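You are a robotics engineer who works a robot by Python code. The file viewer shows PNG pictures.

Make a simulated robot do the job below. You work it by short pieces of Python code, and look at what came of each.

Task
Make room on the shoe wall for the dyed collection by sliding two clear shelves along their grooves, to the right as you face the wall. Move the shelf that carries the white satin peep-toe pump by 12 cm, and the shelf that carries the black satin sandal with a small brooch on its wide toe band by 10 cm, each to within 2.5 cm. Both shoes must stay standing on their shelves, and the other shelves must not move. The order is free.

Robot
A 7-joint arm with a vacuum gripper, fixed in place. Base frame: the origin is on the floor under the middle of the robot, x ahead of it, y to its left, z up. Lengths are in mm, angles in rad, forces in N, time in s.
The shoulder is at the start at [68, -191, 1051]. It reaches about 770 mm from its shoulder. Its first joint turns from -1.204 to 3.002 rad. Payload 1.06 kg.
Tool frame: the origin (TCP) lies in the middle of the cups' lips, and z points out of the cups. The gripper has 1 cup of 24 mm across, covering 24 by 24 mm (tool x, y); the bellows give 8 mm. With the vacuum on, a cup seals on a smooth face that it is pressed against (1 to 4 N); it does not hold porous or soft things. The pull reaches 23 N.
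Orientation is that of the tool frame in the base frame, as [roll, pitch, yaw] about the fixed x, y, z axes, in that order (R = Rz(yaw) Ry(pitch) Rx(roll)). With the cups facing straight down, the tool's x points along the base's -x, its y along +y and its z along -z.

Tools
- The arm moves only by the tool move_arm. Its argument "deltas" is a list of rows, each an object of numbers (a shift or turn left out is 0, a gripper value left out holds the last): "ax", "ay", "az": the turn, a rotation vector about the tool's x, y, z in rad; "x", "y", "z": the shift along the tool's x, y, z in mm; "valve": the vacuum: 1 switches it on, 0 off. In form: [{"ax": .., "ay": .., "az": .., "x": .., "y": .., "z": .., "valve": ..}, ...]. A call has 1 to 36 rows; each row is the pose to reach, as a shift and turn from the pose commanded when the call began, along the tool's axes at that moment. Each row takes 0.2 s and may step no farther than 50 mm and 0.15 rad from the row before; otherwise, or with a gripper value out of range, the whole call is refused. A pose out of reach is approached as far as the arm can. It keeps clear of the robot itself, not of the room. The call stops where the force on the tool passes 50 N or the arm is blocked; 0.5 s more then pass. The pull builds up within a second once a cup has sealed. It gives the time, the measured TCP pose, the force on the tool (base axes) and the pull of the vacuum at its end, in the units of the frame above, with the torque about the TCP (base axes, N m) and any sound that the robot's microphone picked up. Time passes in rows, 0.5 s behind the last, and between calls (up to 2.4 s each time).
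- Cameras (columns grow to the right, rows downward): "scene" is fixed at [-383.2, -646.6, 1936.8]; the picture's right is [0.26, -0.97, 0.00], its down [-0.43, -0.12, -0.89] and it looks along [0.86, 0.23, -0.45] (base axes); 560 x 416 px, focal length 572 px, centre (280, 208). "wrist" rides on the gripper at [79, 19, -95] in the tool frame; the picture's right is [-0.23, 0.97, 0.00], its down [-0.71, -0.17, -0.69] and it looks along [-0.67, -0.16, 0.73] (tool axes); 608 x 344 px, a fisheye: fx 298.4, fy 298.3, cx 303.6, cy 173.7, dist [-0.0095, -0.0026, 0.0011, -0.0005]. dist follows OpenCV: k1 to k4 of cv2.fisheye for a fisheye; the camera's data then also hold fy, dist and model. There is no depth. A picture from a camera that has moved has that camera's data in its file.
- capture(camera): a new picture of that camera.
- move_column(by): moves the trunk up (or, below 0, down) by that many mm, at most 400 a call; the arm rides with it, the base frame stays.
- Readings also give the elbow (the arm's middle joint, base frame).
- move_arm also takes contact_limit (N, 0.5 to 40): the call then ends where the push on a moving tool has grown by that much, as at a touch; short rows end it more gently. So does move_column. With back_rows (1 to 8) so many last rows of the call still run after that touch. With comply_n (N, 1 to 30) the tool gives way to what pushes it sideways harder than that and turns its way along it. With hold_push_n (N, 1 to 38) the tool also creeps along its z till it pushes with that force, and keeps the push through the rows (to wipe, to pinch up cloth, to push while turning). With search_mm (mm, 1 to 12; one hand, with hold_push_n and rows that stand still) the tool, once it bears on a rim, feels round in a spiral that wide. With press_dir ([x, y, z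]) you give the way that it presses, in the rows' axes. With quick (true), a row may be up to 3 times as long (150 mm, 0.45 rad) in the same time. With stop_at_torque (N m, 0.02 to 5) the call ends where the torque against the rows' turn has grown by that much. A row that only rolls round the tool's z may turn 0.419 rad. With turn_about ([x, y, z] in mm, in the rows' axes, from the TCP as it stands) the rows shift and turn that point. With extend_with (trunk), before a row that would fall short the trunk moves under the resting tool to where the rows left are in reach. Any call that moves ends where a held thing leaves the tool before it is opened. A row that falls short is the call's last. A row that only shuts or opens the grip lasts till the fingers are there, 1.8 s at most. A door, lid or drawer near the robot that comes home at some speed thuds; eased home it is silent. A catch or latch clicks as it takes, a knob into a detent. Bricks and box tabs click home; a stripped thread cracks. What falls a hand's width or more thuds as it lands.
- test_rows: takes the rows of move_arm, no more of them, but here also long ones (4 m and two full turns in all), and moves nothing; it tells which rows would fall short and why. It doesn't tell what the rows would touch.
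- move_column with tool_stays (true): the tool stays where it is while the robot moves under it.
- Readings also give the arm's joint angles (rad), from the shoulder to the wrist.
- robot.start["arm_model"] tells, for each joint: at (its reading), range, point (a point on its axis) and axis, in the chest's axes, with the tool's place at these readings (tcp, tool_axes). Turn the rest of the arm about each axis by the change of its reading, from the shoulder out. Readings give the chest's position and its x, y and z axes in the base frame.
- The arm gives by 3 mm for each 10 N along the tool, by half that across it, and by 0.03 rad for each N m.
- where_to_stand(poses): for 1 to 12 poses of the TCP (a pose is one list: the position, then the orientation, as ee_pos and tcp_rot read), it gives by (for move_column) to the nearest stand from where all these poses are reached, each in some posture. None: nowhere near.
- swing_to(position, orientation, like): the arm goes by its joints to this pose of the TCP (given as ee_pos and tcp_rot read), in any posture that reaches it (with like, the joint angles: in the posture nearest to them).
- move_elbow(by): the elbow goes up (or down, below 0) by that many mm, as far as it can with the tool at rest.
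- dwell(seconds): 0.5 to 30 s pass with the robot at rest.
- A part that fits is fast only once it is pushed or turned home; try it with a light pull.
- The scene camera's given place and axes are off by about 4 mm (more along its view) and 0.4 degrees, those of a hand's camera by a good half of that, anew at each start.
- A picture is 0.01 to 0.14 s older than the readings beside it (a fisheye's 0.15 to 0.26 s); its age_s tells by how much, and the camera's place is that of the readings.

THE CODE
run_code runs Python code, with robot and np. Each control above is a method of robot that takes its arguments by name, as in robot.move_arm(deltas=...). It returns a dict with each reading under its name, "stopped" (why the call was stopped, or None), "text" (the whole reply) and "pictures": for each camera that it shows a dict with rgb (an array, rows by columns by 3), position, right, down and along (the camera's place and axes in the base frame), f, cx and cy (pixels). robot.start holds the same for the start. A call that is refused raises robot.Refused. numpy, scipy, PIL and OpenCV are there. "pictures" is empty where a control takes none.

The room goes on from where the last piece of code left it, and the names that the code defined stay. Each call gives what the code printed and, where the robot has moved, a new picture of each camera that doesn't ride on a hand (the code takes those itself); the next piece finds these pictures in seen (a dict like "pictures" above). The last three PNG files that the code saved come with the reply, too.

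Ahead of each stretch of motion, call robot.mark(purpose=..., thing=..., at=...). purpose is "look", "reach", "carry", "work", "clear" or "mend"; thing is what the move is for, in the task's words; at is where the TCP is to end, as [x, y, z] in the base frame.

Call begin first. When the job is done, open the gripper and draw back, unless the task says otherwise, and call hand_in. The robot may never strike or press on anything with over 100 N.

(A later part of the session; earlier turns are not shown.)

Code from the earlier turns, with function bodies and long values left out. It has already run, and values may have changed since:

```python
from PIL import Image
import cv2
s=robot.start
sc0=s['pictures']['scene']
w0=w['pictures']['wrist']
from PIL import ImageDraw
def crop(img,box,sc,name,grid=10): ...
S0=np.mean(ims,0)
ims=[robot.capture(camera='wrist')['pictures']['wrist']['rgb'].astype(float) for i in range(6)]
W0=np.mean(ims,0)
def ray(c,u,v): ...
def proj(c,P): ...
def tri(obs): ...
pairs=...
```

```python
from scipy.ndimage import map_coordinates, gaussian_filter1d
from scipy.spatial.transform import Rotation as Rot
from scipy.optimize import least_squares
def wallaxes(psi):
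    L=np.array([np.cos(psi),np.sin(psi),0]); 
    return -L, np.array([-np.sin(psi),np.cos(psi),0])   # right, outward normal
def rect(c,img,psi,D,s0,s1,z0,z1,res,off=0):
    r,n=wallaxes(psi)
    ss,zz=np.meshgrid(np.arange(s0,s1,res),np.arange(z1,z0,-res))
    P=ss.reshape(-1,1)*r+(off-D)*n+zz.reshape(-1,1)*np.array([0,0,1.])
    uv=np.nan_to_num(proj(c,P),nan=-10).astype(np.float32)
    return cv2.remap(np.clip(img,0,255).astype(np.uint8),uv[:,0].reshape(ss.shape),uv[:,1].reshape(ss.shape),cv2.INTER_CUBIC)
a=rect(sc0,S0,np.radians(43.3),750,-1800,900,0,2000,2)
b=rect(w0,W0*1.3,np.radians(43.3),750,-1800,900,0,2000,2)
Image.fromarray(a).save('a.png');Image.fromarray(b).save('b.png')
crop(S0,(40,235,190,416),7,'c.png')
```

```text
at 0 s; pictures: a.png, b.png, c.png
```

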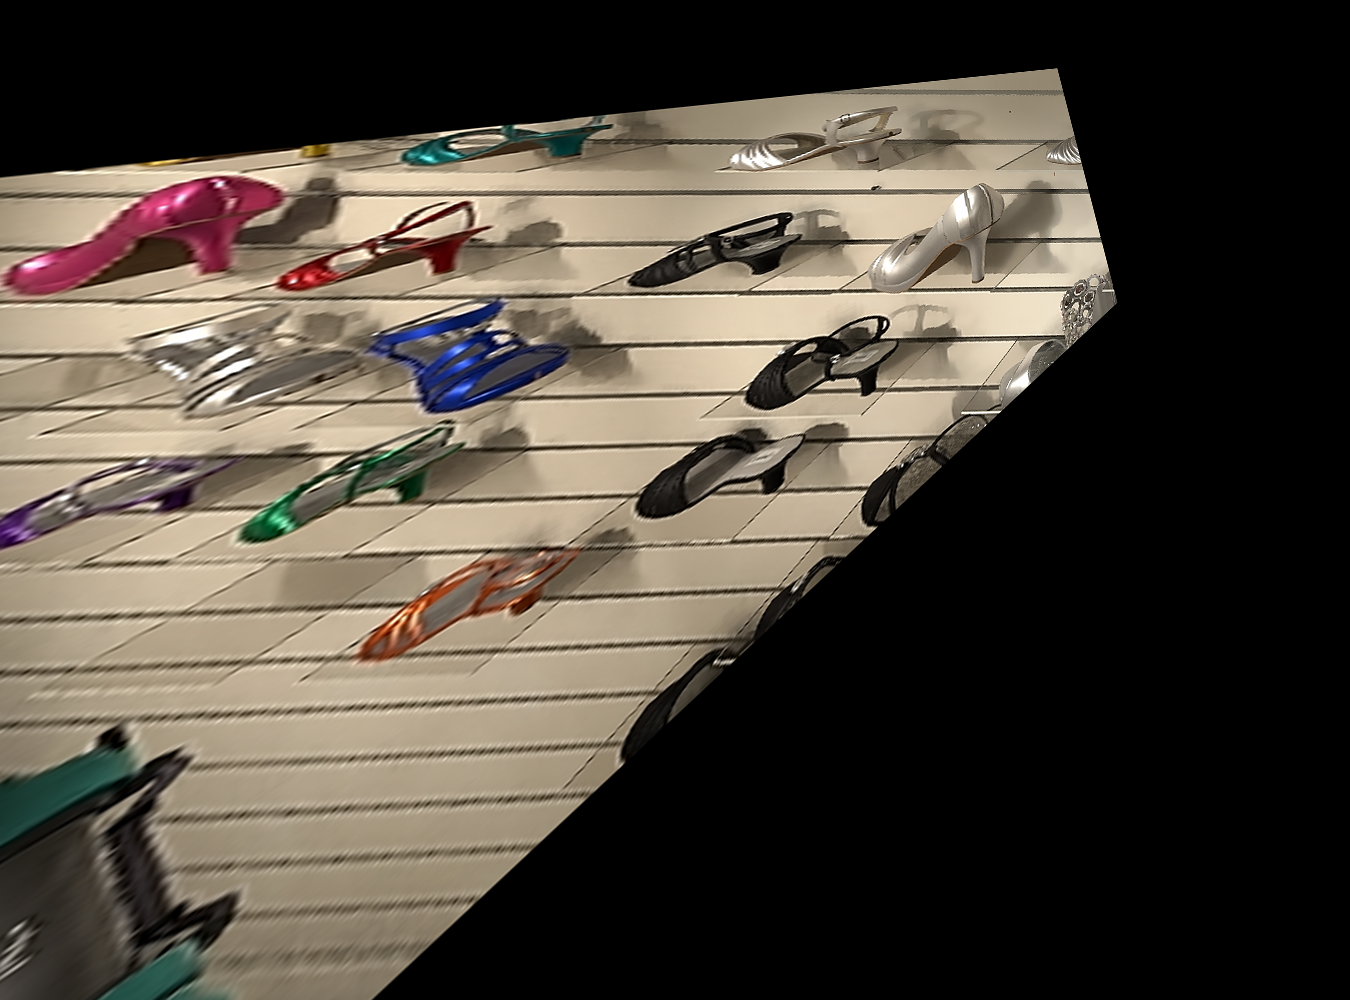

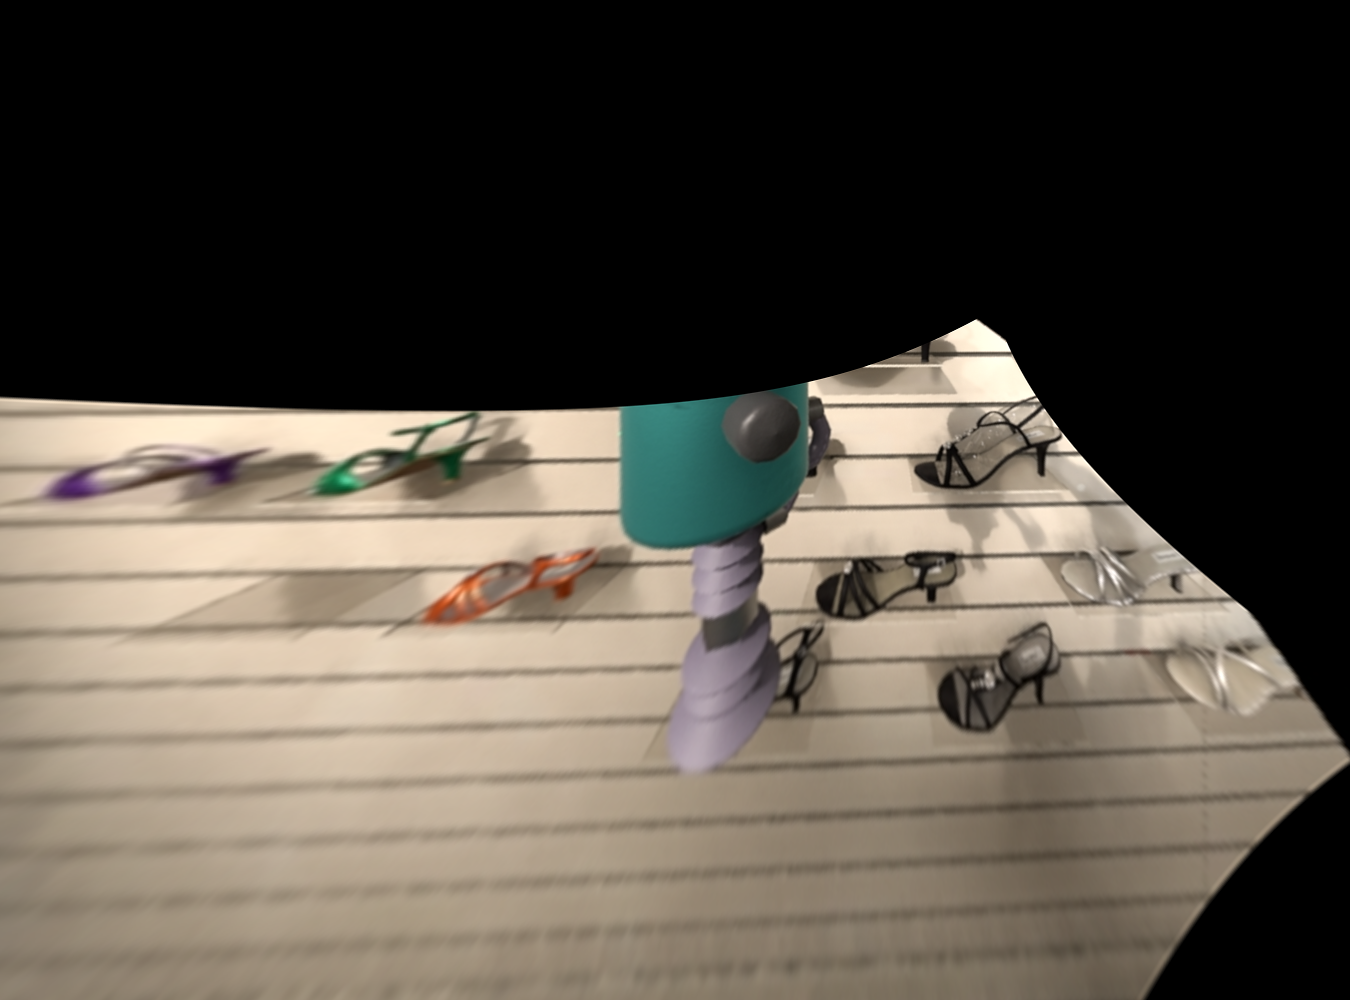

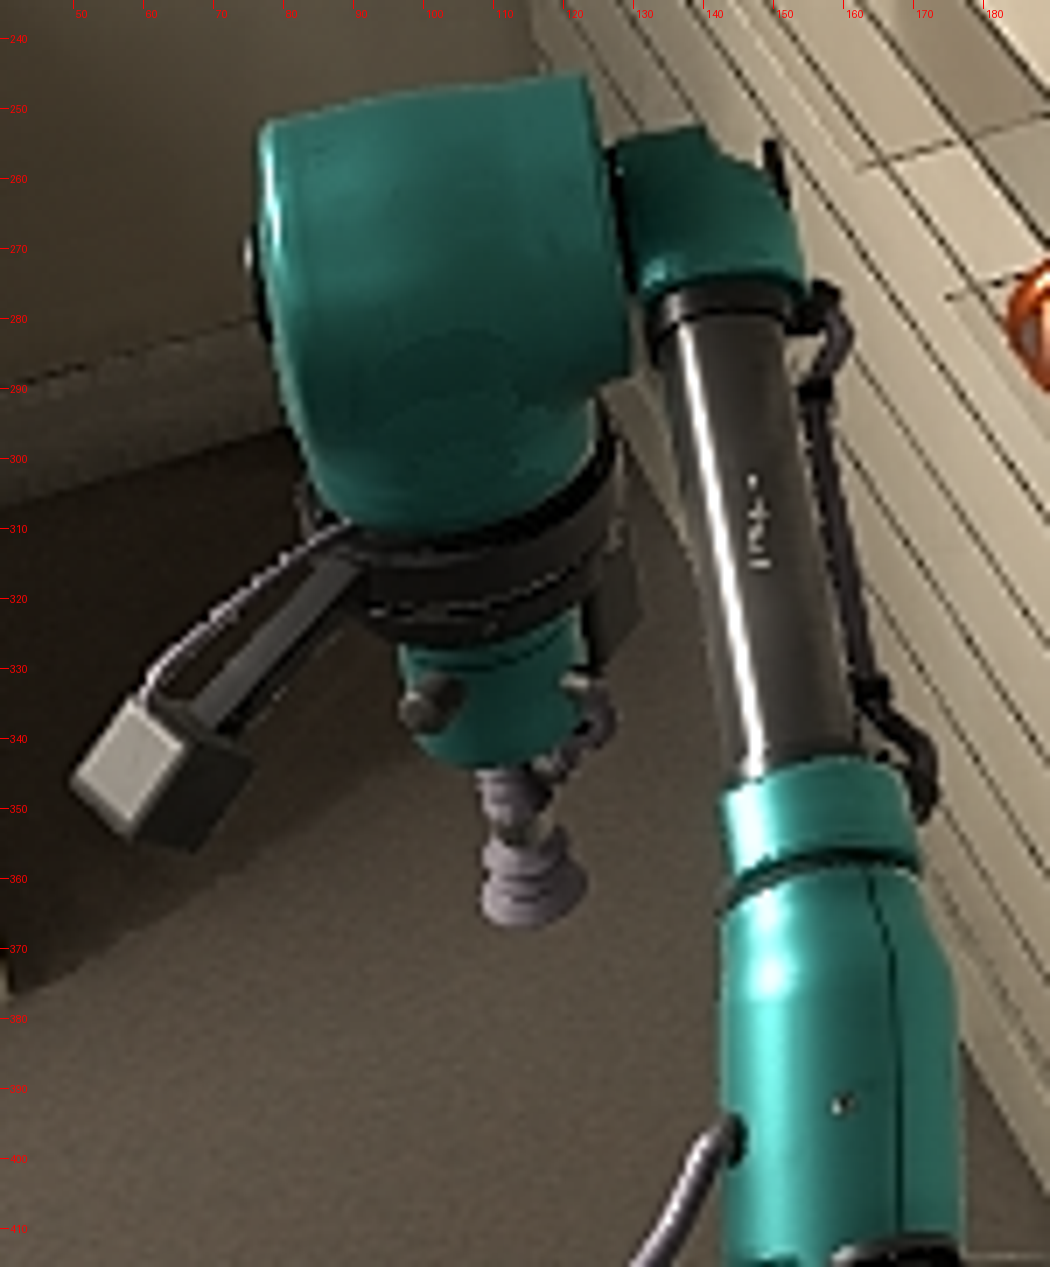

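```python
Z=np.array([0,0,1.])
def corr(c,p):
    # p: rotation (cam axes), shift (cam axes)
    A=np.array([c['right'],c['down'],c['along']]).T
    U,_,Vt=np.linalg.svd(A);A=U@Vt
    B=A@Rot.from_rotvec(p[:3]).as_matrix()
    d=dict(c);d['right'],d['down'],d['along']=B.T;d['position']=np.array(c['position'])+A@p[3:6]
    if c.get('model')!='fisheye': d['cx']=c['cx']-0.5;d['cy']=c['cy']-0.5
    return d
def groove_pts(c,img,psi,D,zfun,ks,srange,win=22):
    r,n=wallaxes(psi);g=img.mean(2);out=[]
    H,Wd=g.shape
    for k in ks:
        for s_ in srange:
            zz=zfun(k,s_)+np.arange(-win,win+.1,1.)
            prof=[]
            for ds in (-6,0,6):
                uv=proj(c,(s_+ds)*r-D*n+zz[:,None]*Z)
                if not np.all(np.isfinite(uv)) or uv.min()<2 or uv[:,0].max()>Wd-3 or uv[:,1].max()>H-3: prof=None;break
                prof.append(map_coordinates(g,[uv[:,1],uv[:,0]],order=1))
            if prof is None: continue
            p=np.mean(prof,0);a,b=p[:4].mean(),p[-4:].mean()
            if min(a,b)<85 or abs(a-b)>0.1*a: continue
            d=np.linspace(a,b,len(p))-p
            if d.max()<0.18*a: continue
            m=d>0.5*d.max();idx=np.where(m)[0]
            if idx[-1]-idx[0]+1!=len(idx) or len(idx)>20: continue
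            wg=np.clip(d-0.3*d.max(),0,None);zc=(zz*wg).sum()/wg.sum()
            out.append((k,*proj(c,s_*r-D*n+zc*Z)[0]))
    return np.array(out)
psi0=np.radians(43.3)
def zs(k,s_):
    x=(s_+1800)/2
    y600=344.5-k*50.5; sl=-(y600-150)*0.000075
    return 2000-2*(y600+sl*(x-600))
def zw(k,s_):
    x=(s_+1800)/2
    y600=356-k*52.3; sl=-(y600-350)*0.0001
    return 2000-2*(y600+sl*(x-600))
gs=groove_pts(sc0,S0,psi0,750,zs,range(-9,6),range(-1700,450,40))
gw=groove_pts(w0,W0,psi0,750,zw,range(-8,1),range(-1700,800,40))
print(len(gs),len(gw))
def rays(c,uv): return np.array([ray(c,u,v) for u,v in uv])
def camrays(c,uv):
    d=dict(corr(c,np.zeros(6)));d['right'],d['down'],d['along']=np.eye(3);return rays(d,uv)
def gres(c,cr,ks,psi,D,z0,p):
    r,n=wallaxes(psi)
    R=cr@np.array([c['right'],c['down'],c['along']])
    P=-D*n+(z0+ks*p)[:,None]*Z-c['position']
    N=np.cross(P,r);N/=np.linalg.norm(N,axis=1)[:,None]
    return (R*N).sum(1)*c['f']
crs=camrays(sc0,gs[:,1:]);crw=camrays(w0,gw[:,1:])
def tri_res(obs):
    A=np.zeros((3,3));b=np.zeros(3)
    for c,u,v in obs:
        r=ray(c,u,v);M=np.eye(3)-np.outer(r,r);A+=M;b+=M@c['position']
    P=np.linalg.solve(A,b)
    return P,np.concatenate([proj(c,P)[0]-[u,v] for c,u,v in obs])
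def F(x):
    cs=corr(sc0,x[:6]);cw=corr(w0,x[6:12]);psi,D,z0,p=x[12:16]
    res=[x[:3]/0.007,x[3:6]/[4,4,8],x[6:9]/0.004,x[9:12]/2.5]
    res.append(gres(cs,crs,gs[:,0],psi,D,z0,p)/1.0);res.append(gres(cw,crw,gw[:,0],psi,D,z0,p)/1.0)
    for k,(a,b) in pairs.items(): res.append(tri_res([(cs,*a),(cw,*b)])[1]/0.6)
    res.append((proj(cs,np.array(s['ee_pos']))[0]-[115.8,361.5])/1.0)
    return np.concatenate(res)
x0=np.r_[np.zeros(12),psi0,750,1300,100]
o=least_squares(F,x0,loss='soft_l1',x_scale=np.r_[[.01]*3,[5]*3,[.01]*3,[5]*3,.01,5,5,1])
x=o.x;print(x.round(4),np.degrees(x[12]));print(np.sqrt(np.diag(np.linalg.inv(o.jac.T@o.jac))).round(4));print(np.std(o.fun),o.fun[-2:])
cs=corr(sc0,x[:6]);cw=corr(w0,x[6:12]);psi,D,z0,pz=x[12:16]
rw,nw=wallaxes(psi)
def toW(P): P=np.array(P);return np.array([P@rw,P@nw+D,P[2]])
def toB(w): return w[0]*rw+(w[1]-D)*nw+w[2]*Z
for k,(a,b) in pairs.items():
    P,e=tri([(cs,*a),(cw,*b)]);print(k,toW(P).round(0),e)
print(proj(cw,np.array(s['ee_pos'])),proj(w0,np.array(s['ee_pos'])))
```

```text
244 175
[-1.4700000e-02 -1.5000000e-03  4.4000000e-03 -3.7754000e+00
 -1.3732000e+00 -1.1544000e+00 -3.1000000e-03  2.4000000e-03
 -1.1000000e-03  6.2490000e-01  1.2712000e+00 -3.7890000e-01
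  7.8120000e-01  7.5214540e+02  1.2938784e+03  1.0187120e+02] 44.76088564257952
[1.5000e-03 3.2000e-03 2.0000e-03 3.5046e+00 2.5336e+00 7.0528e+00
 1.9000e-03 2.8000e-03 2.7000e-03 2.1911e+00 1.8900e+00 2.2845e+00
 3.7000e-03 4.4084e+00 2.4373e+00 8.7120e-01]
0.2616468276050227 [-0.3863836 -0.5526256]
or_heel [-568.   57.  885.] [array([0., 0.]), array([0., 0.])]
or_FR [-524.  107.  883.] [array([0., 0.]), array([0., 0.])]
or_FL [-775.  107.  886.] [array([0., 0.]), array([0., 0.])]
or_BR [-510.    8.  895.] [array([0. , 0.1]), array([0. , 0.1])]
e_FR [-928.   98.  870.] [array([0., 0.]), array([0., 0.])]
e_BR [-899.    1.  887.] [array([0.1, 0.1]), array([0.1, 0.1])]
e_FL [-1172.   102.   879.] [array([-0.1, -0.1]), array([-0.1, -0. ])]
e_BL [-1155.     3.   887.] [array([-0.3, -0.2]), array([-0.3, -0.1])]
g_heel [-761.   55. 1086.] [array([0.1, 0.1]), array([0.1, 0.1])]
g_FL [-938.  113. 1096.] [array([0.5, 0.3]), array([0.5, 0.1])]
g_BR [-701.    2. 1092.] [array([-0.2, -0.3]), array([-0.3, -0.2])]
p_heel [-1129.    58.  1087.] [array([-0.2, -0.1]), array([-0.1, -0. ])]
p_FL [-1324.   108.  1093.] [array([0.5, 0.1]), array([ 0.4, -0. ])]
mule_FR [-126.  107. 1086.] [array([-0. ,  0.3]), array([0.1, 0.4])]
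mule_heel [-142.   57. 1086.] [array([0., 0.]), array([0., 0.])]
br_FR [  79.  104. 1289.] [array([-0. , -0.3]), array([-0.1, -0.4])]
br_heel [  56.   78. 1291.] [array([0. , 0.1]), array([0. , 0.1])]
[[302.33110173 158.42584058]] [[304.50089477 162.3079689 ]]
at 0 s; pictures: none, as the robot has not moved
```

```python
def onz(c,u,v,z):
    r=ray(c,u,v);return toW(c['position']+r*(z-c['position'][2])/r[2])
def ond(c,u,v,d):
    r=ray(c,u,v);return toW(c['position']+r*(d-toW(c['position'])[1])/(r@nw))
zb=z0-3;zp=z0+2*pz-3
print('cam',toW(cs['position']),'shoulder',toW([68,-191,1051]),'tcp',toW(s['ee_pos']),'elbow',toW(s['elbow']))
for nme,uv,z in [('pump FL',(316,213.5),zp),('pump FR',(423,294),zp),('pump BR',(485,270),zp),('pump heel',(414,273.5),zp),('pump sole',(359,243.5),zp),('pump sole b',(399,235),zp),
 ('br FL',(259.7,258.7),zb),('br FR',(327.5,327.3),zb),('br BR',(376.5,308.5),zb),('br heel',(332.5,313.5),zb),('br sole',(296,284),zb),
 ('blk2 FL',(216,138.5),zp),('blk2 FR',(272,181.3),zp),('blk2 BR',(322.5,169.7),zp),
 ('mule FL',(222,288.5),zb-2*pz),('mule FR',(271,347.7),zb-2*pz),('mule BR',(311,332.3),zb-2*pz),
 ('silver FL',(387,388),zb),('silver BL',(439,363),zb),('top FL',(448,149),zp+2*pz),('top BL',(517,132),zp+2*pz)]:
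    print(nme,onz(cs,*uv,z).round(0),ond(cs,*uv,0 if ' B' in nme else 104).round(0))
crop(S0,(330,320,560,416),6,'a.png')
crop(S0,(440,100,560,330),5,'b.png')
a=rect(cs,S0,psi,D,-600,600,950,1850,1,off=55);Image.fromarray(a).save('c.png')
```

```text
cam [ 725.88800139  566.34240284 1938.54562544] shoulder [  86.20907199  568.64333614 1051.        ] tcp [ -49.50203832  446.17205568 1265.4       ] elbow [ 197.3701021   450.72796231 1305.8       ]
pump FL [  35.  106. 1495.] [  32.  104. 1493.]
pump FR [ 291.  106. 1495.] [ 288.  104. 1492.]
pump BR [ 291.   -6. 1495.] [ 296.   -0. 1499.]
pump heel [ 249.   85. 1495.] [ 268.  104. 1512.]
pump sole [ 147.  102. 1495.] [ 149.  104. 1496.]
pump sole b [ 158.   34. 1495.] [ 232.  104. 1553.]
br FL [-173.  105. 1291.] [-176.  104. 1289.]
br FR [  82.  106. 1291.] [  78.  104. 1288.]
br BR [ 8.200e+01 -1.000e+00  1.291e+03] [  83.   -0. 1292.]
br heel [  54.   77. 1291.] [  91.  104. 1327.]
br sole [ -57.   87. 1291.] [ -29.  104. 1314.]
blk2 FL [-367.  106. 1495.] [-372.  104. 1492.]
blk2 FR [-111.  108. 1495.] [-118.  104. 1491.]
blk2 BR [-108.   -2. 1495.] [-106.   -0. 1496.]
mule FL [-381.  108. 1087.] [-391.  104. 1079.]
mule FR [-126.  107. 1087.] [-132.  104. 1081.]
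mule BR [-125.    4. 1087.] [-131.    0. 1081.]
silver FL [ 245.  108. 1291.] [ 242.  104. 1286.]
silver BL [2.450e+02 1.000e+00 1.291e+03] [ 244.   -0. 1290.]
top FL [ 297.  105. 1698.] [ 296.  104. 1698.]
top BL [ 299.   -6. 1698.] [ 303.   -0. 1701.]
at 0 s; pictures: a.png, b.png, c.png
```

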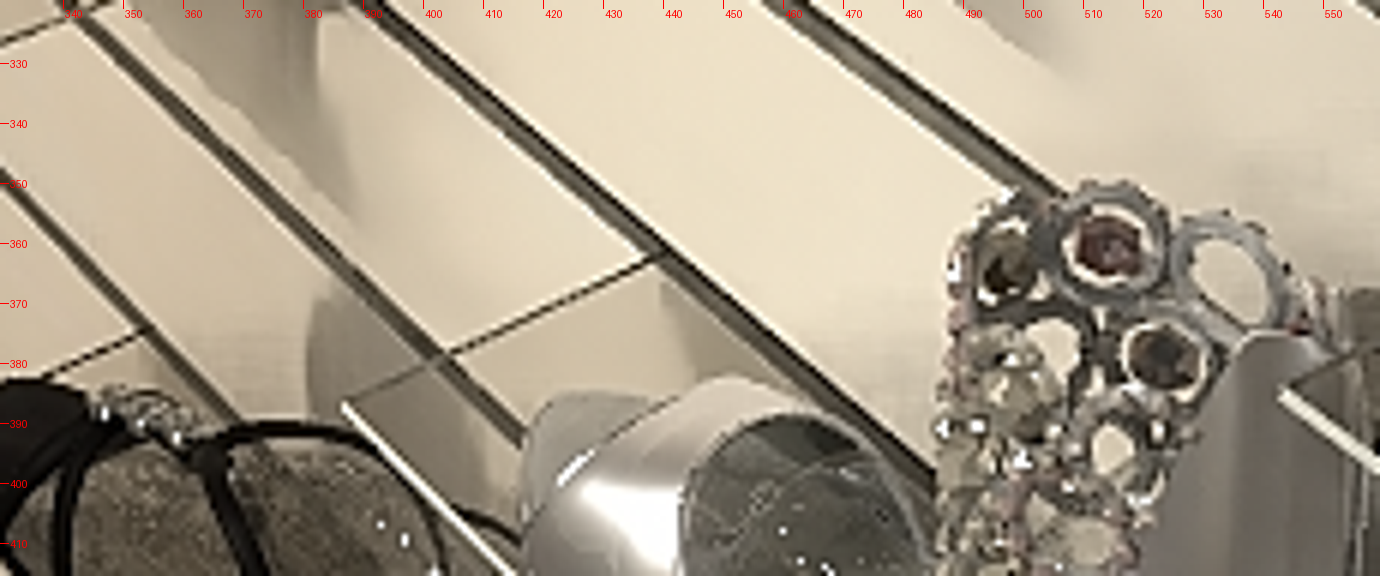

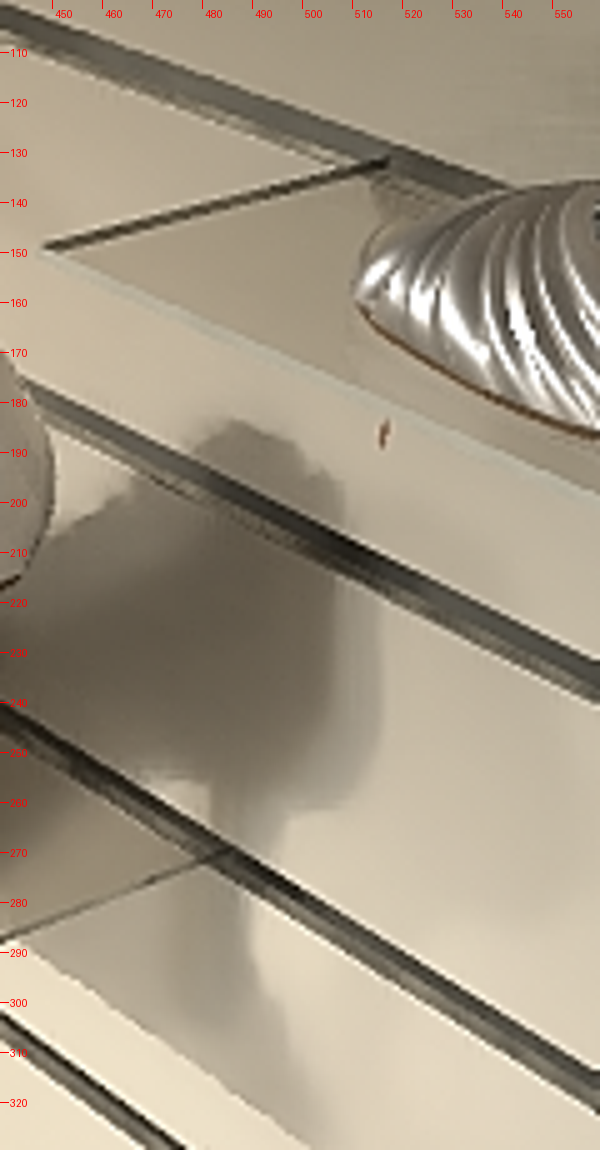

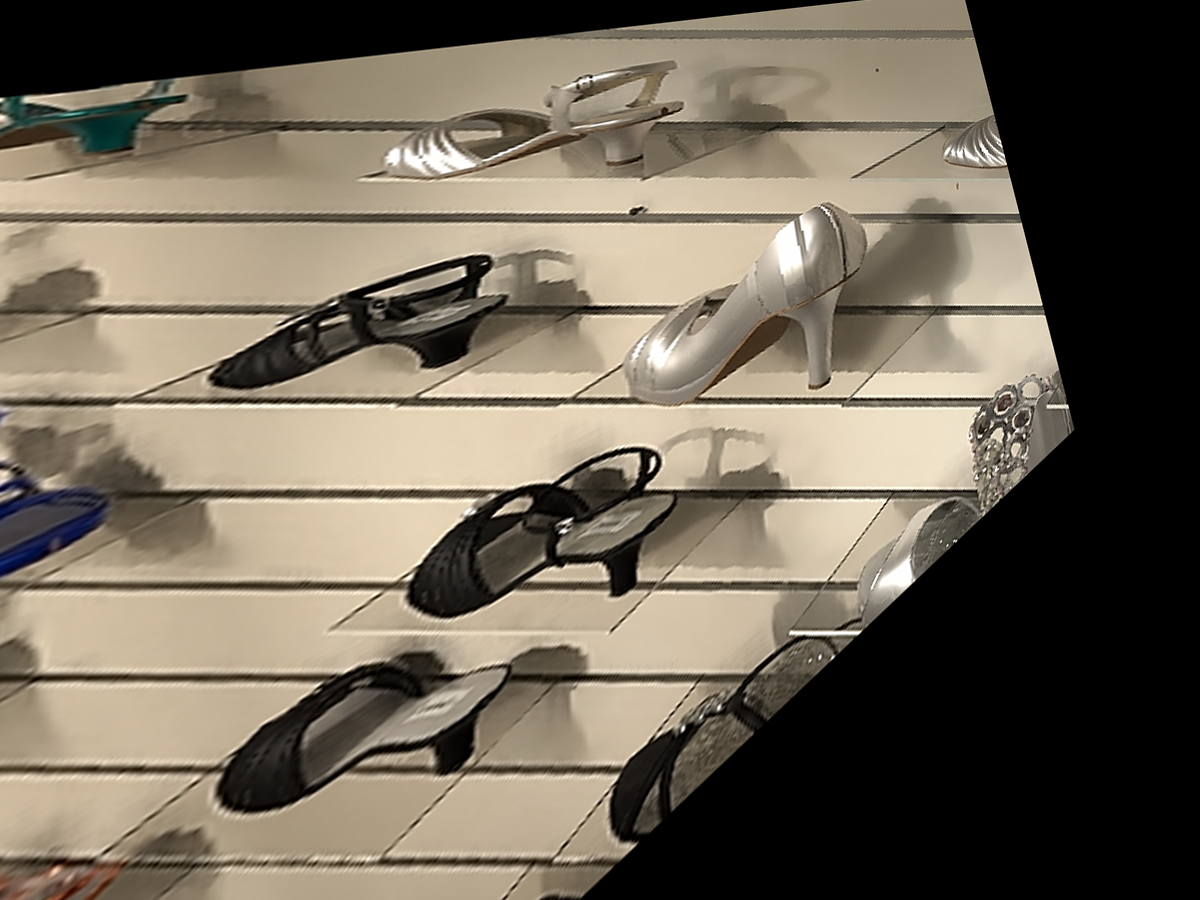

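```python
print('right neighbour of pump',onz(cs,543,385,zp))
def Rof(r): return Rot.from_euler('xyz',r['tcp_rot']).as_matrix()
R0=Rof(s);P0=np.array(s['ee_pos'])
def prof(c,u,v,R=R0,P=P0):
    o=R.T@(c['position']-P);d=R.T@ray(c,u,v)
    t=-(o[:2]@d[:2])/(d[:2]@d[:2]);q=o+t*d
    return round(np.hypot(*q[:2]),1),round(q[2],1),round(np.degrees(np.arctan2(q[1],q[0])))
for uv in [(275,152),(332,152),(278,173),(327,173),(285,187),(319,187),(281,205),(324,205),(280,222),(326,222),(238,258),(366,258),(229,340),(377,340),(211,290),(260,230)]: print(uv,prof(cw,*uv))
for uv in [(96.5,328),(98,338),(87,318),(82,306),(130.5,320),(127.5,337),(76.5,253),(123,246),(154,272),(50,346),(67,356),(75,345)]: print('sc',uv,prof(cs,*uv))
am=s['arm_model']
def fk(q,rd=s):
    C=np.array(rd['chest axes']).T;c0=np.array(rd['chest position'])
    R=np.eye(3);t=np.zeros(3);pts=[];axs=[]
    for i in range(7):
        p=np.array(am['point'][i]);a=np.array(am['axis'][i]);a=a/np.linalg.norm(a)
        pts.append(C@(R@p+t)+c0);axs.append(C@R@a)
        Ri=Rot.from_rotvec(a*(q[i]-am['at'][i])).as_matrix()
        t=R@(p-Ri@p)+t;R=R@Ri
    return C@(R@np.array(am['tcp'])+t)+c0, C@R@np.array(am['tool_axes']).T, np.array(pts),np.array(axs)
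q0=np.array(s['joint angles']);print(fk(q0)[:3])
lo,hi=np.array(am['range']).T
def ik(P,R,q,rd=s):
    q=np.clip(q,lo+1e-3,hi-1e-3)
    def f(v):
        p,r,_,_=fk(v,rd);return np.r_[(p-P),300*Rot.from_matrix(r@R.T).as_rotvec(),3*(v-q)]
    o=least_squares(f,q,bounds=(lo,hi));return o.x,np.linalg.norm(o.fun[:6])
def Rtool(phi,pitch=0,yaw=0):
    # phi: direction of tool x seen facing the wall, 0=up, +90=right ; pitch up, yaw right
    z=-nw;xx=np.cos(phi)*Z+np.sin(phi)*rw
    R=np.c_[xx,np.cross(z,xx),z]
    return Rot.from_rotvec(-Z*yaw).as_matrix()@Rot.from_rotvec(rw*pitch).as_matrix()@R
def mkrows(Pc,Rc,poses):
    out=[]
    for P,R in poses:
        d=Rc.T@(P-Pc);a=Rot.from_matrix(Rc.T@R).as_rotvec()
        out.append(dict(x=float(d[0]),y=float(d[1]),z=float(d[2]),ax=float(a[0]),ay=float(a[1]),az=float(a[2])))
    return out
def line(Pa,Ra,Pb,Rb,ts):
    a=Rot.from_matrix(Ra.T@Rb).as_rotvec()
    return [(Pa+(Pb-Pa)*t,Ra@Rot.from_rotvec(a*t).as_matrix()) for t in ts]
for ph in (-90,-45,0,30,60,135,180):
    Rb=Rtool(np.radians(ph));Pb=toB([-220,190,1291])
    ps=line(P0,R0,Pb,Rb,np.linspace(0,1,25)[1:]);q=q0;em=0
    for P,R in ps:
        q,e=ik(P,R,q);em=max(e,em)
    print(ph,round(np.linalg.norm(Rot.from_matrix(R0.T@Rb).as_rotvec()),2),q.round(2),round(em,1),toW(fk(q)[2][3]).round())
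    print('   ',robot.test_rows(deltas=mkrows(P0,R0,ps))['text'])
```

```text
right neighbour of pump [ 474.76970535  107.47358298 1494.62078156]
(275, 152) (np.float64(11.8), np.float64(2.2), -68)
(332, 152) (np.float64(12.8), np.float64(2.0), 95)
(278, 173) (np.float64(9.7), np.float64(-10.3), -69)
(327, 173) (np.float64(9.9), np.float64(-10.2), 97)
(285, 187) (np.float64(6.6), np.float64(-17.4), -72)
(319, 187) (np.float64(6.4), np.float64(-17.3), 99)
(281, 205) (np.float64(7.6), np.float64(-26.6), -71)
(324, 205) (np.float64(7.9), np.float64(-26.6), 98)
(280, 222) (np.float64(7.6), np.float64(-34.3), -71)
(326, 222) (np.float64(8.2), np.float64(-34.3), 98)
(238, 258) (np.float64(19.9), np.float64(-51.5), -62)
(366, 258) (np.float64(19.9), np.float64(-51.3), 90)
(229, 340) (np.float64(19.5), np.float64(-77.3), -63)
(377, 340) (np.float64(20.2), np.float64(-77.3), 90)
(211, 290) (np.float64(26.1), np.float64(-64.3), -58)
(260, 230) (np.float64(14.1), np.float64(-39.1), -66)
sc (96.5, 328) (np.float64(19.5), np.float64(-76.5), 52)
sc (98, 338) (np.float64(20.2), np.float64(-56.1), 52)
sc (87, 318) (np.float64(30.6), np.float64(-100.4), 52)
sc (82, 306) (np.float64(34.3), np.float64(-125.2), 51)
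sc (130.5, 320) (np.float64(34.5), np.float64(-77.8), -124)
sc (127.5, 337) (np.float64(25.5), np.float64(-44.4), -124)
sc (76.5, 253) (np.float64(27.0), np.float64(-220.6), 52)
sc (123, 246) (np.float64(40.5), np.float64(-218.5), -123)
sc (154, 272) (np.float64(81.3), np.float64(-165.0), -120)
sc (50, 346) (np.float64(92.1), np.float64(-70.3), 47)
sc (67, 356) (np.float64(71.5), np.float64(-39.6), 49)
sc (75, 345) (np.float64(56.3), np.float64(-55.6), 50)
(array([ 249.59400798, -181.89860859, 1264.82933079]), array([[-9.99979025e-01,  1.67210415e-03,  3.63412594e-05],
       [ 1.64254478e-03,  9.99999842e-01,  6.48504595e-05],
       [-3.70747171e-05,  1.40400707e-04, -9.99979572e-01]]), array([[  67.926     , -124.        , 1050.61      ],
       [  67.926     , -191.        , 1050.61      ],
       [  63.41430421, -244.27102618, 1123.66698777],
       [  74.49481557, -353.74575799, 1306.08993511],
       [ 139.88882822, -326.23374781, 1367.07731102],
       [ 249.58917298, -181.90071575, 1447.75558603],
       [ 249.59391223, -181.93013372, 1392.78344397]]))
-90 2.59 [-0.19  2.57  1.35  1.53 -2.49  1.76 -0.3 ] 0.1 [  58.  342. 1250.]
    every row is in reach
-45 3.14 [-0.08  2.57 -0.09  2.51 -2.86  2.01 -3.  ] 553.0 [  86.  334. 1242.]
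    would fall short: row 1, 2, 3, 4, 5, 6, 7, 8, 9, 10, 11, 12, 13, 14, 15, 16, 17, 18, 19, 20, 21, 22, 23, 24 (row 1: joint 2, 6 at its end (1 is at the shoulder); short by 8.0 mm and 0.087 rad; another posture of the arm reaches the last pose; with extend_with the robot looks for a place from which the rows are in reach)
0 2.59 [ 0.38  2.57  0.13  2.25 -2.86  1.17 -3.  ] 366.8 [ 155.  409. 1299.]
    would fall short: row 1, 2, 3, 4, 5, 6, 7, 8, 9, 10, 11, 12, 13, 14, 15, 16, 17, 18, 19, 20, 21, 22, 23, 24 (row 1: joint 2, 6 at its end (1 is at the shoulder); short by 7.0 mm and 0.052 rad; another posture of the arm reaches the last pose; with extend_with the robot looks for a place from which the rows are in reach)
30 2.25 [ 0.36  2.57  0.21  2.14 -2.86  1.17 -3.  ] 257.5 [ 150.  407. 1299.]
    would fall short: row 1, 2, 3, 4, 5, 6, 7, 8, 9, 10, 11, 12, 13, 14, 15, 16, 17, 18, 19, 20, 21, 22, 23, 24 (row 1: joint 2, 6 at its end (1 is at the shoulder); short by 6.0 mm and 0.035 rad; another posture of the arm reaches the last pose; with extend_with the robot looks for a place from which the rows are in reach)
60 1.95 [ 0.24  2.57  0.59  2.02 -2.48  1.45 -3.  ] 161.4 [ 124.  393. 1295.]
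    would fall short: row 2, 3, 4, 5, 6, 7, 8, 9, 10, 11, 12, 13, 14, 15, 16, 17, 18, 19, 20, 21, 22, 23, 24 (row 2: joint 2, 6 at its end (1 is at the shoulder); short by 13.0 mm and 0.087 rad; another posture of the arm reaches the last pose; with extend_with the robot looks for a place from which the rows are in reach)
135 1.57 [-0.19  2.57  1.35  1.53 -2.49  1.76 -2.65] 0.0 [  58.  342. 1250.]
    every row is in reach
180 1.72 [-0.19  2.57  1.35  1.53 -2.49  1.76 -1.87] 0.0 [  58.  342. 1250.]
    every row is in reach
at 0 s; pictures: scene
```

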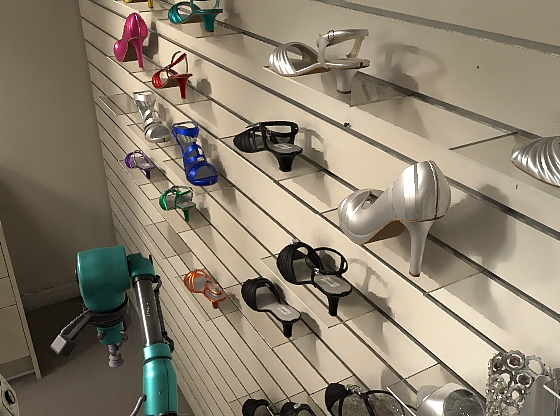

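```python
# orientation on the way in: pitch up from straight down while rolling
def ori(pitch,phi): return Rtool(phi,pitch)
best=min(np.radians(np.arange(130,140,0.02)),key=lambda p:np.linalg.norm(Rot.from_matrix(R0.T@ori(-np.pi/2,p)).as_rotvec()))
phi0=best;print(np.degrees(phi0),np.linalg.norm(Rot.from_matrix(R0.T@ori(-np.pi/2,phi0)).as_rotvec()))
for phe in (315,360):
    Re=Rtool(np.radians(phe))
    Wst=toW(P0);We=np.array([-220,190,1291.])
    ps=[(toB(Wst+(We-Wst)*t),ori(-np.pi/2*(1-t),phi0+(np.radians(phe)-phi0)*t)) for t in np.linspace(0,1,16)[1:]]
    for w_ in [(-220,110,1291),(-215,40,1291),(-150,40,1291),(-93,40,1291),(-110,170,1291),(-60,190,1400),(-10,170,1495),(-10,100,1495),(-10,40,1495),(60,40,1495),(135,40,1495),(115,170,1495),(100,260,1470)]:
        ps.append((toB(w_),Re))
    q=q0
    for i,(P,R) in enumerate(ps):
        q,e=ik(P,R,q)
        if phe==360: print(i+1,toW(P).round(),q.round(2),round(e,1),toW(fk(q)[2][3]).round())
    print(phe,robot.test_rows(deltas=mkrows(P0,R0,ps))['text'])
```

```text
134.9000000000025 0.000615099914208109
315 would fall short: row 15 (row 15: joint 2 at its end (1 is at the shoulder); short by 15.0 mm and 4.067 rad; another posture of the arm reaches the last pose; with extend_with the robot looks for a place from which the rows are in reach)
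1 [ -61.  429. 1267.] [ 0.59  2.57  0.65  1.52 -0.56  1.98 -2.37] 0.0 [ 187.  458. 1314.]
2 [ -72.  412. 1269.] [ 0.53  2.57  0.73  1.48 -0.69  1.98 -2.11] 0.0 [ 176.  449. 1314.]
3 [ -84.  395. 1271.] [ 0.47  2.57  0.81  1.45 -0.82  1.98 -1.85] 0.0 [ 166.  441. 1313.]
4 [ -95.  378. 1272.] [ 0.41  2.57  0.89  1.44 -0.96  1.97 -1.59] 0.0 [ 155.  432. 1312.]
5 [-106.  361. 1274.] [ 0.35  2.57  0.97  1.43 -1.1   1.97 -1.33] 0.0 [ 145.  423. 1310.]
6 [-118.  344. 1276.] [ 0.3   2.57  1.05  1.42 -1.24  1.97 -1.07] 0.0 [ 135.  415. 1307.]
7 [-129.  327. 1277.] [ 0.24  2.57  1.11  1.43 -1.38  1.96 -0.81] 0.0 [ 125.  406. 1303.]
8 [-140.  310. 1279.] [ 0.19  2.57  1.17  1.44 -1.52  1.95 -0.55] 0.0 [ 116.  398. 1299.]
9 [-152.  292. 1281.] [ 0.13  2.57  1.22  1.46 -1.66  1.93 -0.29] 0.0 [ 107.  390. 1294.]
10 [-163.  275. 1282.] [ 0.08  2.57  1.26  1.47 -1.79  1.91 -0.04] 0.0 [  99.  382. 1289.]
11 [-175.  258. 1284.] [ 0.03  2.57  1.29  1.49 -1.93  1.89  0.22] 0.0 [  91.  374. 1283.]
12 [-186.  241. 1286.] [-0.02  2.57  1.31  1.51 -2.07  1.86  0.48] 0.0 [  83.  366. 1276.]
13 [-197.  224. 1288.] [-0.07  2.57  1.33  1.52 -2.2   1.83  0.75] 0.0 [  74.  359. 1269.]
14 [-209.  207. 1289.] [-0.13  2.57  1.34  1.53 -2.34  1.8   1.01] 0.0 [  66.  351. 1260.]
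15 [-220.  190. 1291.] [-0.19  2.57  1.35  1.53 -2.49  1.76  1.27] 0.0 [  58.  342. 1250.]
16 [-220.  110. 1291.] [-0.27  2.54  1.33  1.31 -2.56  1.53  1.2 ] 0.0 [  54.  328. 1231.]
17 [-215.   40. 1291.] [-0.35  2.55  1.34  1.05 -2.59  1.3   1.12] 0.0 [  40.  320. 1217.]
18 [-150.   40. 1291.] [-0.26  2.34  1.32  1.28 -2.58  1.34  1.1 ] 0.0 [ 106.  311. 1209.]
19 [ -93.   40. 1291.] [-0.18  2.17  1.31  1.43 -2.57  1.34  1.03] 0.0 [ 157.  311. 1193.]
20 [-110.  170. 1291.] [-0.05  2.22  1.34  1.81 -2.48  1.74  1.16] 0.0 [ 162.  327. 1218.]
21 [ -60.  190. 1400.] [ 0.12  2.26  1.43  1.56 -2.39  1.71  0.85] 0.0 [ 175.  355. 1246.]
22 [ -10.  170. 1495.] [ 0.19  2.37  1.5   1.11 -2.38  1.55  0.52] 0.0 [ 163.  379. 1274.]
23 [ -10.  100. 1495.] [ 0.09  2.41  1.51  0.86 -2.4   1.34  0.44] 0.0 [ 139.  368. 1271.]
24 [ -10.   40. 1495.] [-0.01  2.53  1.58  0.46 -2.4   1.1   0.29] 0.1 [  96.  369. 1278.]
25 [  60.   40. 1495.] [ 0.07  2.38  1.58  0.57 -2.37  1.12  0.19] 0.0 [ 144.  362. 1265.]
26 [ 135.   40. 1495.] [ 0.15  2.29  1.61  0.54 -2.34  1.11  0.02] 0.0 [ 178.  365. 1256.]
27 [ 115.  170. 1495.] [ 0.33  2.15  1.57  1.17 -2.38  1.57  0.27] 0.1 [ 226.  375. 1237.]
28 [ 100.  260. 1470.] [ 0.42  2.13  1.59  1.49 -2.33  1.85  0.4 ] 0.0 [ 243.  385. 1234.]
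360 would fall short: row 12 (row 12: joint 2, 6 at its end (1 is at the shoulder); short by 15.0 mm and 3.857 rad; another posture of the arm reaches the last pose; with extend_with the robot looks for a place from which the rows are in reach)
at 0 s; pictures: scene
```

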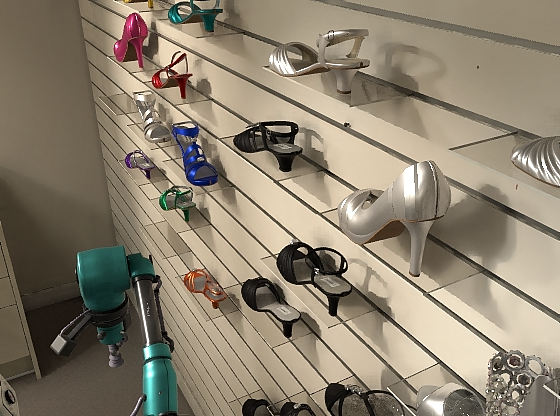

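```python
def mkrows(Pc,Rc,poses):
    out=[];prev=np.zeros(3)
    for P,R in poses:
        d=Rc.T@(P-Pc);a=Rot.from_matrix(Rc.T@R).as_rotvec();na=np.linalg.norm(a)
        if na>1e-6:
            b=a*(1-2*np.pi/na)
            if np.linalg.norm(b-prev)<np.linalg.norm(a-prev): a=b
        prev=a
        out.append(dict(x=float(d[0]),y=float(d[1]),z=float(d[2]),ax=float(a[0]),ay=float(a[1]),az=float(a[2])))
    return out
print(robot.test_rows(deltas=mkrows(P0,R0,ps))['text'])
camT=dict(position=R0.T@(cw['position']-P0),**{k:R0.T@cw[k] for k in('right','down','along')})
def wcam(P,R):
    d=dict(cw);d['position']=P+R@camT['position']
    for k in('right','down','along'): d[k]=R@camT[k]
    return d
pts={'upblk':(-290,55,1545),'brooch':(-100,55,1345),'mule':(-300,55,1140),'pump':(90,55,1530),'brFL':(-173,105,1291)}
We=np.array([-220,190,1291.])
for gam in (1,1.5,2):
    print('gam',gam);q=q0
    for t in np.linspace(0,1,11)[1:]:
        P,R=toB(Wst+(We-Wst)*t),ori(-np.pi/2*(1-t)**gam,phi0+(2*np.pi-phi0)*t)
        q,e=ik(P,R,q)
        c=wcam(P,R);print(round(t,1),q.round(2),round(e,1),{k:tuple(proj(c,toB(v))[0].round().astype(int).tolist()) for k,v in pts.items()})
```

```text
every row is in reach
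gam 1
0.1 [ 0.56  2.57  0.69  1.5  -0.63  1.98 -2.24] 0.0 {'upblk': (405, 470), 'brooch': (285, 365), 'mule': (399, 249), 'pump': (150, 456), 'brFL': (343, 328)}
0.2 [ 0.47  2.57  0.81  1.45 -0.82  1.98 -1.85] 0.0 {'upblk': (505, 415), 'brooch': (371, 322), 'mule': (468, 173), 'pump': (254, 438), 'brFL': (420, 273)}
0.3 [ 0.38  2.57  0.93  1.43 -1.03  1.97 -1.46] 0.0 {'upblk': (597, 338), 'brooch': (439, 266), 'mule': (499, 78), 'pump': (353, 406), 'brFL': (475, 203)}
0.4 [ 0.3   2.57  1.05  1.43 -1.24  1.97 -1.07] 0.0 {'upblk': (670, 234), 'brooch': (485, 198), 'mule': (478, -21), 'pump': (443, 362), 'brFL': (497, 124)}
0.5 [ 0.21  2.57  1.14  1.44 -1.45  1.95 -0.68] 0.0 {'upblk': (709, 99), 'brooch': (505, 129), 'mule': (401, -93), 'pump': (522, 303), 'brFL': (482, 50)}
0.6 [ 0.13  2.57  1.22  1.46 -1.66  1.93 -0.29] 0.0 {'upblk': (685, -58), 'brooch': (498, 67), 'mule': (294, -104), 'pump': (586, 229), 'brFL': (437, 2)}
0.7 [ 0.06  2.57  1.27  1.48 -1.86  1.9   0.09] 0.0 {'upblk': (2068, -2232), 'brooch': (476, 24), 'mule': (210, -49), 'pump': (631, 140), 'brFL': (384, -8)}
0.8 [-0.02  2.57  1.31  1.51 -2.07  1.86  0.48] 0.0 {'upblk': (978, -2732), 'brooch': (454, -1), 'mule': (180, 40), 'pump': (648, 39), 'brFL': (351, 13)}
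0.9 [-0.1   2.57  1.33  1.53 -2.27  1.82  0.88] 0.0 {'upblk': (241, -260), 'brooch': (442, -15), 'mule': (204, 126), 'pump': (632, -70), 'brFL': (349, 43)}
1.0 [-0.19  2.57  1.35  1.53 -2.49  1.76  1.27] 0.0 {'upblk': (134, -181), 'brooch': (440, -34), 'mule': (266, 192), 'pump': (571, -176), 'brFL': (373, 62)}
gam 1.5
0.1 [ 0.56  2.57  0.72  1.52 -0.68  1.97 -2.23] 0.0 {'upblk': (400, 454), 'brooch': (286, 348), 'mule': (400, 234), 'pump': (154, 439), 'brFL': (343, 312)}
0.2 [ 0.49  2.57  0.86  1.51 -0.92  1.96 -1.82] 0.0 {'upblk': (496, 385), 'brooch': (367, 292), 'mule': (462, 145), 'pump': (259, 407), 'brFL': (415, 245)}
0.3 [ 0.41  2.57  0.98  1.53 -1.16  1.94 -1.41] 0.0 {'upblk': (580, 296), 'brooch': (426, 227), 'mule': (479, 42), 'pump': (353, 367), 'brFL': (459, 167)}
0.4 [ 0.34  2.57  1.07  1.56 -1.38  1.92 -1.01] 0.0 {'upblk': (639, 183), 'brooch': (458, 159), 'mule': (437, -54), 'pump': (434, 316), 'brFL': (466, 89)}
0.5 [ 0.26  2.57  1.13  1.6  -1.59  1.9  -0.61] 0.0 {'upblk': (657, 52), 'brooch': (462, 98), 'mule': (343, -106), 'pump': (501, 258), 'brFL': (437, 27)}
0.6 [ 0.19  2.57  1.17  1.63 -1.8   1.88 -0.21] 0.0 {'upblk': (618, -84), 'brooch': (450, 55), 'mule': (239, -89), 'pump': (554, 191), 'brFL': (389, 0)}
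0.7 [ 0.11  2.57  1.2   1.64 -1.99  1.85  0.19] 0.0 {'upblk': (517, -193), 'brooch': (434, 31), 'mule': (174, -17), 'pump': (592, 117), 'brFL': (348, 8)}
0.8 [ 0.02  2.57  1.22  1.64 -2.17  1.82  0.57] 0.0 {'upblk': (380, -245), 'brooch': (428, 17), 'mule': (165, 72), 'pump': (614, 32), 'brFL': (333, 34)}
0.9 [-0.07  2.57  1.27  1.6  -2.34  1.79  0.94] 0.0 {'upblk': (244, -235), 'brooch': (433, 0), 'mule': (202, 146), 'pump': (612, -65), 'brFL': (345, 57)}
1.0 [-0.19  2.57  1.35  1.53 -2.49  1.76  1.27] 0.0 {'upblk': (134, -181), 'brooch': (440, -34), 'mule': (266, 192), 'pump': (571, -176), 'brFL': (373, 62)}
gam 2
0.1 [ 0.57  2.57  0.76  1.54 -0.74  1.97 -2.21] 0.0 {'upblk': (396, 439), 'brooch': (286, 332), 'mule': (400, 220), 'pump': (157, 423), 'brFL': (342, 298)}
0.2 [ 0.5   2.57  0.91  1.56 -1.02  1.95 -1.79] 0.0 {'upblk': (489, 358), 'brooch': (364, 266), 'mule': (458, 120), 'pump': (262, 381), 'brFL': (411, 221)}
0.3 [ 0.43  2.57  1.02  1.62 -1.27  1.93 -1.37] 0.0 {'upblk': (566, 261), 'brooch': (414, 196), 'mule': (463, 11), 'pump': (350, 334), 'brFL': (445, 138)}
0.4 [ 0.35  2.57  1.09  1.67 -1.5   1.91 -0.96] 0.0 {'upblk': (613, 147), 'brooch': (434, 131), 'mule': (405, -79), 'pump': (423, 283), 'brFL': (440, 63)}
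0.5 [ 0.28  2.57  1.13  1.71 -1.71  1.89 -0.55] 0.0 {'upblk': (619, 23), 'brooch': (431, 81), 'mule': (303, -113), 'pump': (482, 230), 'brFL': (404, 15)}
0.6 [ 0.2   2.57  1.15  1.73 -1.9   1.87 -0.15] 0.0 {'upblk': (575, -94), 'brooch': (419, 51), 'mule': (205, -78), 'pump': (530, 172), 'brFL': (359, 2)}
0.7 [ 0.12  2.57  1.17  1.73 -2.08  1.85  0.24] 0.0 {'upblk': (485, -184), 'brooch': (412, 37), 'mule': (154, 2), 'pump': (570, 108), 'brFL': (329, 18)}
0.8 [ 0.03  2.57  1.2   1.69 -2.23  1.82  0.61] 0.0 {'upblk': (368, -230), 'brooch': (417, 26), 'mule': (158, 86), 'pump': (599, 32), 'brFL': (326, 44)}
0.9 [-0.06  2.57  1.25  1.62 -2.36  1.79  0.96] 0.0 {'upblk': (244, -227), 'brooch': (430, 5), 'mule': (201, 152), 'pump': (607, -63), 'brFL': (344, 62)}
1.0 [-0.19  2.57  1.35  1.53 -2.49  1.76  1.27] 0.0 {'upblk': (134, -181), 'brooch': (440, -34), 'mule': (266, 192), 'pump': (571, -176), 'brFL': (373, 62)}
at 0 s; pictures: scene
```

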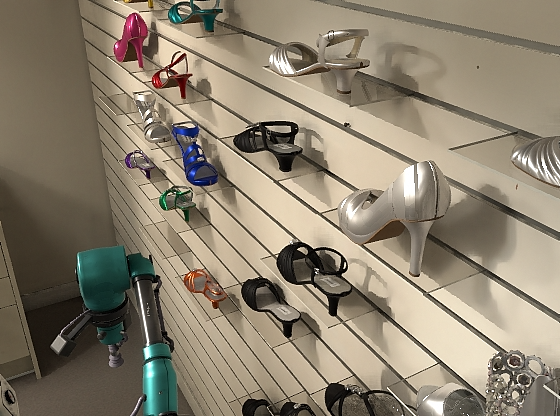

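```python
def resample(dense,vmax=40,wmax=0.135,ease=True):
    c=[0]
    for (Pa,Ra),(Pb,Rb) in zip(dense[:-1],dense[1:]):
        c.append(c[-1]+max(np.linalg.norm(Pb-Pa)/vmax,np.linalg.norm(Rot.from_matrix(Ra.T@Rb).as_rotvec())/wmax))
    c=np.array(c);n=int(np.ceil(c[-1]+(0.9 if ease else 0)))
    w=np.ones(n)
    if ease and n>2: w[0]=w[-1]=0.55
    tt=np.cumsum(w)/w.sum()*c[-1]
    return [dense[int(np.argmin(abs(c-t)))] for t in tt]
def appr(t): return toB(Wst+(We-Wst)*t),ori(-np.pi/2*(1-t)**2,phi0+(2*np.pi-phi0)*t)
cmd=[P0,R0]
def go(poses,**kw):
    global last
    last=robot.move_arm(deltas=mkrows(cmd[0],cmd[1],poses),**kw)
    if last['stopped'] is None: cmd[0],cmd[1]=poses[-1]
    else: cmd[0],cmd[1]=np.array(last['ee_pos']),Rof(last)
    f=np.array(last['contact_force'])
    print(last['text']);print('W tcp',toW(last['ee_pos']).round(1),'aim',toW(poses[-1][0]).round(1),'F(s,d,z)',np.round([f@rw,f@nw,f[2]],1),'rot err',Rot.from_matrix(poses[-1][1].T@Rof(last)).as_rotvec().round(3))
    return last
def wshot(n=4):
    ps_=[robot.capture(camera='wrist')['pictures']['wrist'] for i in range(n+1)][1:]
    return ps_[-1],np.mean([p['rgb'].astype(float) for p in ps_],0)
def sshot(n=4): return np.mean([robot.capture(camera='scene')['pictures']['scene']['rgb'].astype(float) for i in range(n)],0)
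leg=resample([appr(t) for t in np.linspace(0,0.34,400)])
tr=robot.test_rows(deltas=mkrows(P0,R0,leg))['text'];print(len(leg),tr)
if tr.startswith('every'):
    robot.mark(purpose='reach',thing='shelf that carries the black satin sandal with a small brooch',at=toB([-215,40,1291]).tolist())
    go(leg);r1=last
    w1,W1=wshot();crop(W1*1.2,(0,0,608,344),2,'a.png',50);crop(W1*1.2,(330,60,608,344),5,'b.png')
```

```text
13 every row is in reach
time: 3.0
ee_pos: [354.2, -201.2, 1273.4]
tcp_rot: [2.572, 0.724, 1.583]
contact_force: [0.2, -0.5, -0.1]
wrist_torque: [0.0, 0.01, -0.01]
pull: 0.0
joint angles: [0.377, 2.562, 1.075, 1.637, -1.379, 1.934, -1.199]
elbow: [120.5, -333.8, 1313.6]
joints allow a turn about the tool's z of: [4.189, -1.745]
trunk travel left (down, up): [-346.0, 146.0]
chest position: [50.6, 0.5, 1060.9]
chest axes: [[0.8664, 0.0, -0.4993], [0.0, 1.0, -0.0001], [0.4993, 0.0, 0.8664]]
W tcp [-109.8  359.9 1273.4] aim [-107.5  359.1 1274.1] F(s,d,z) [ 0.2 -0.5 -0.1] rot err [-0.    -0.002 -0.001]
at 3 s; pictures: scene, a.png, b.png
```

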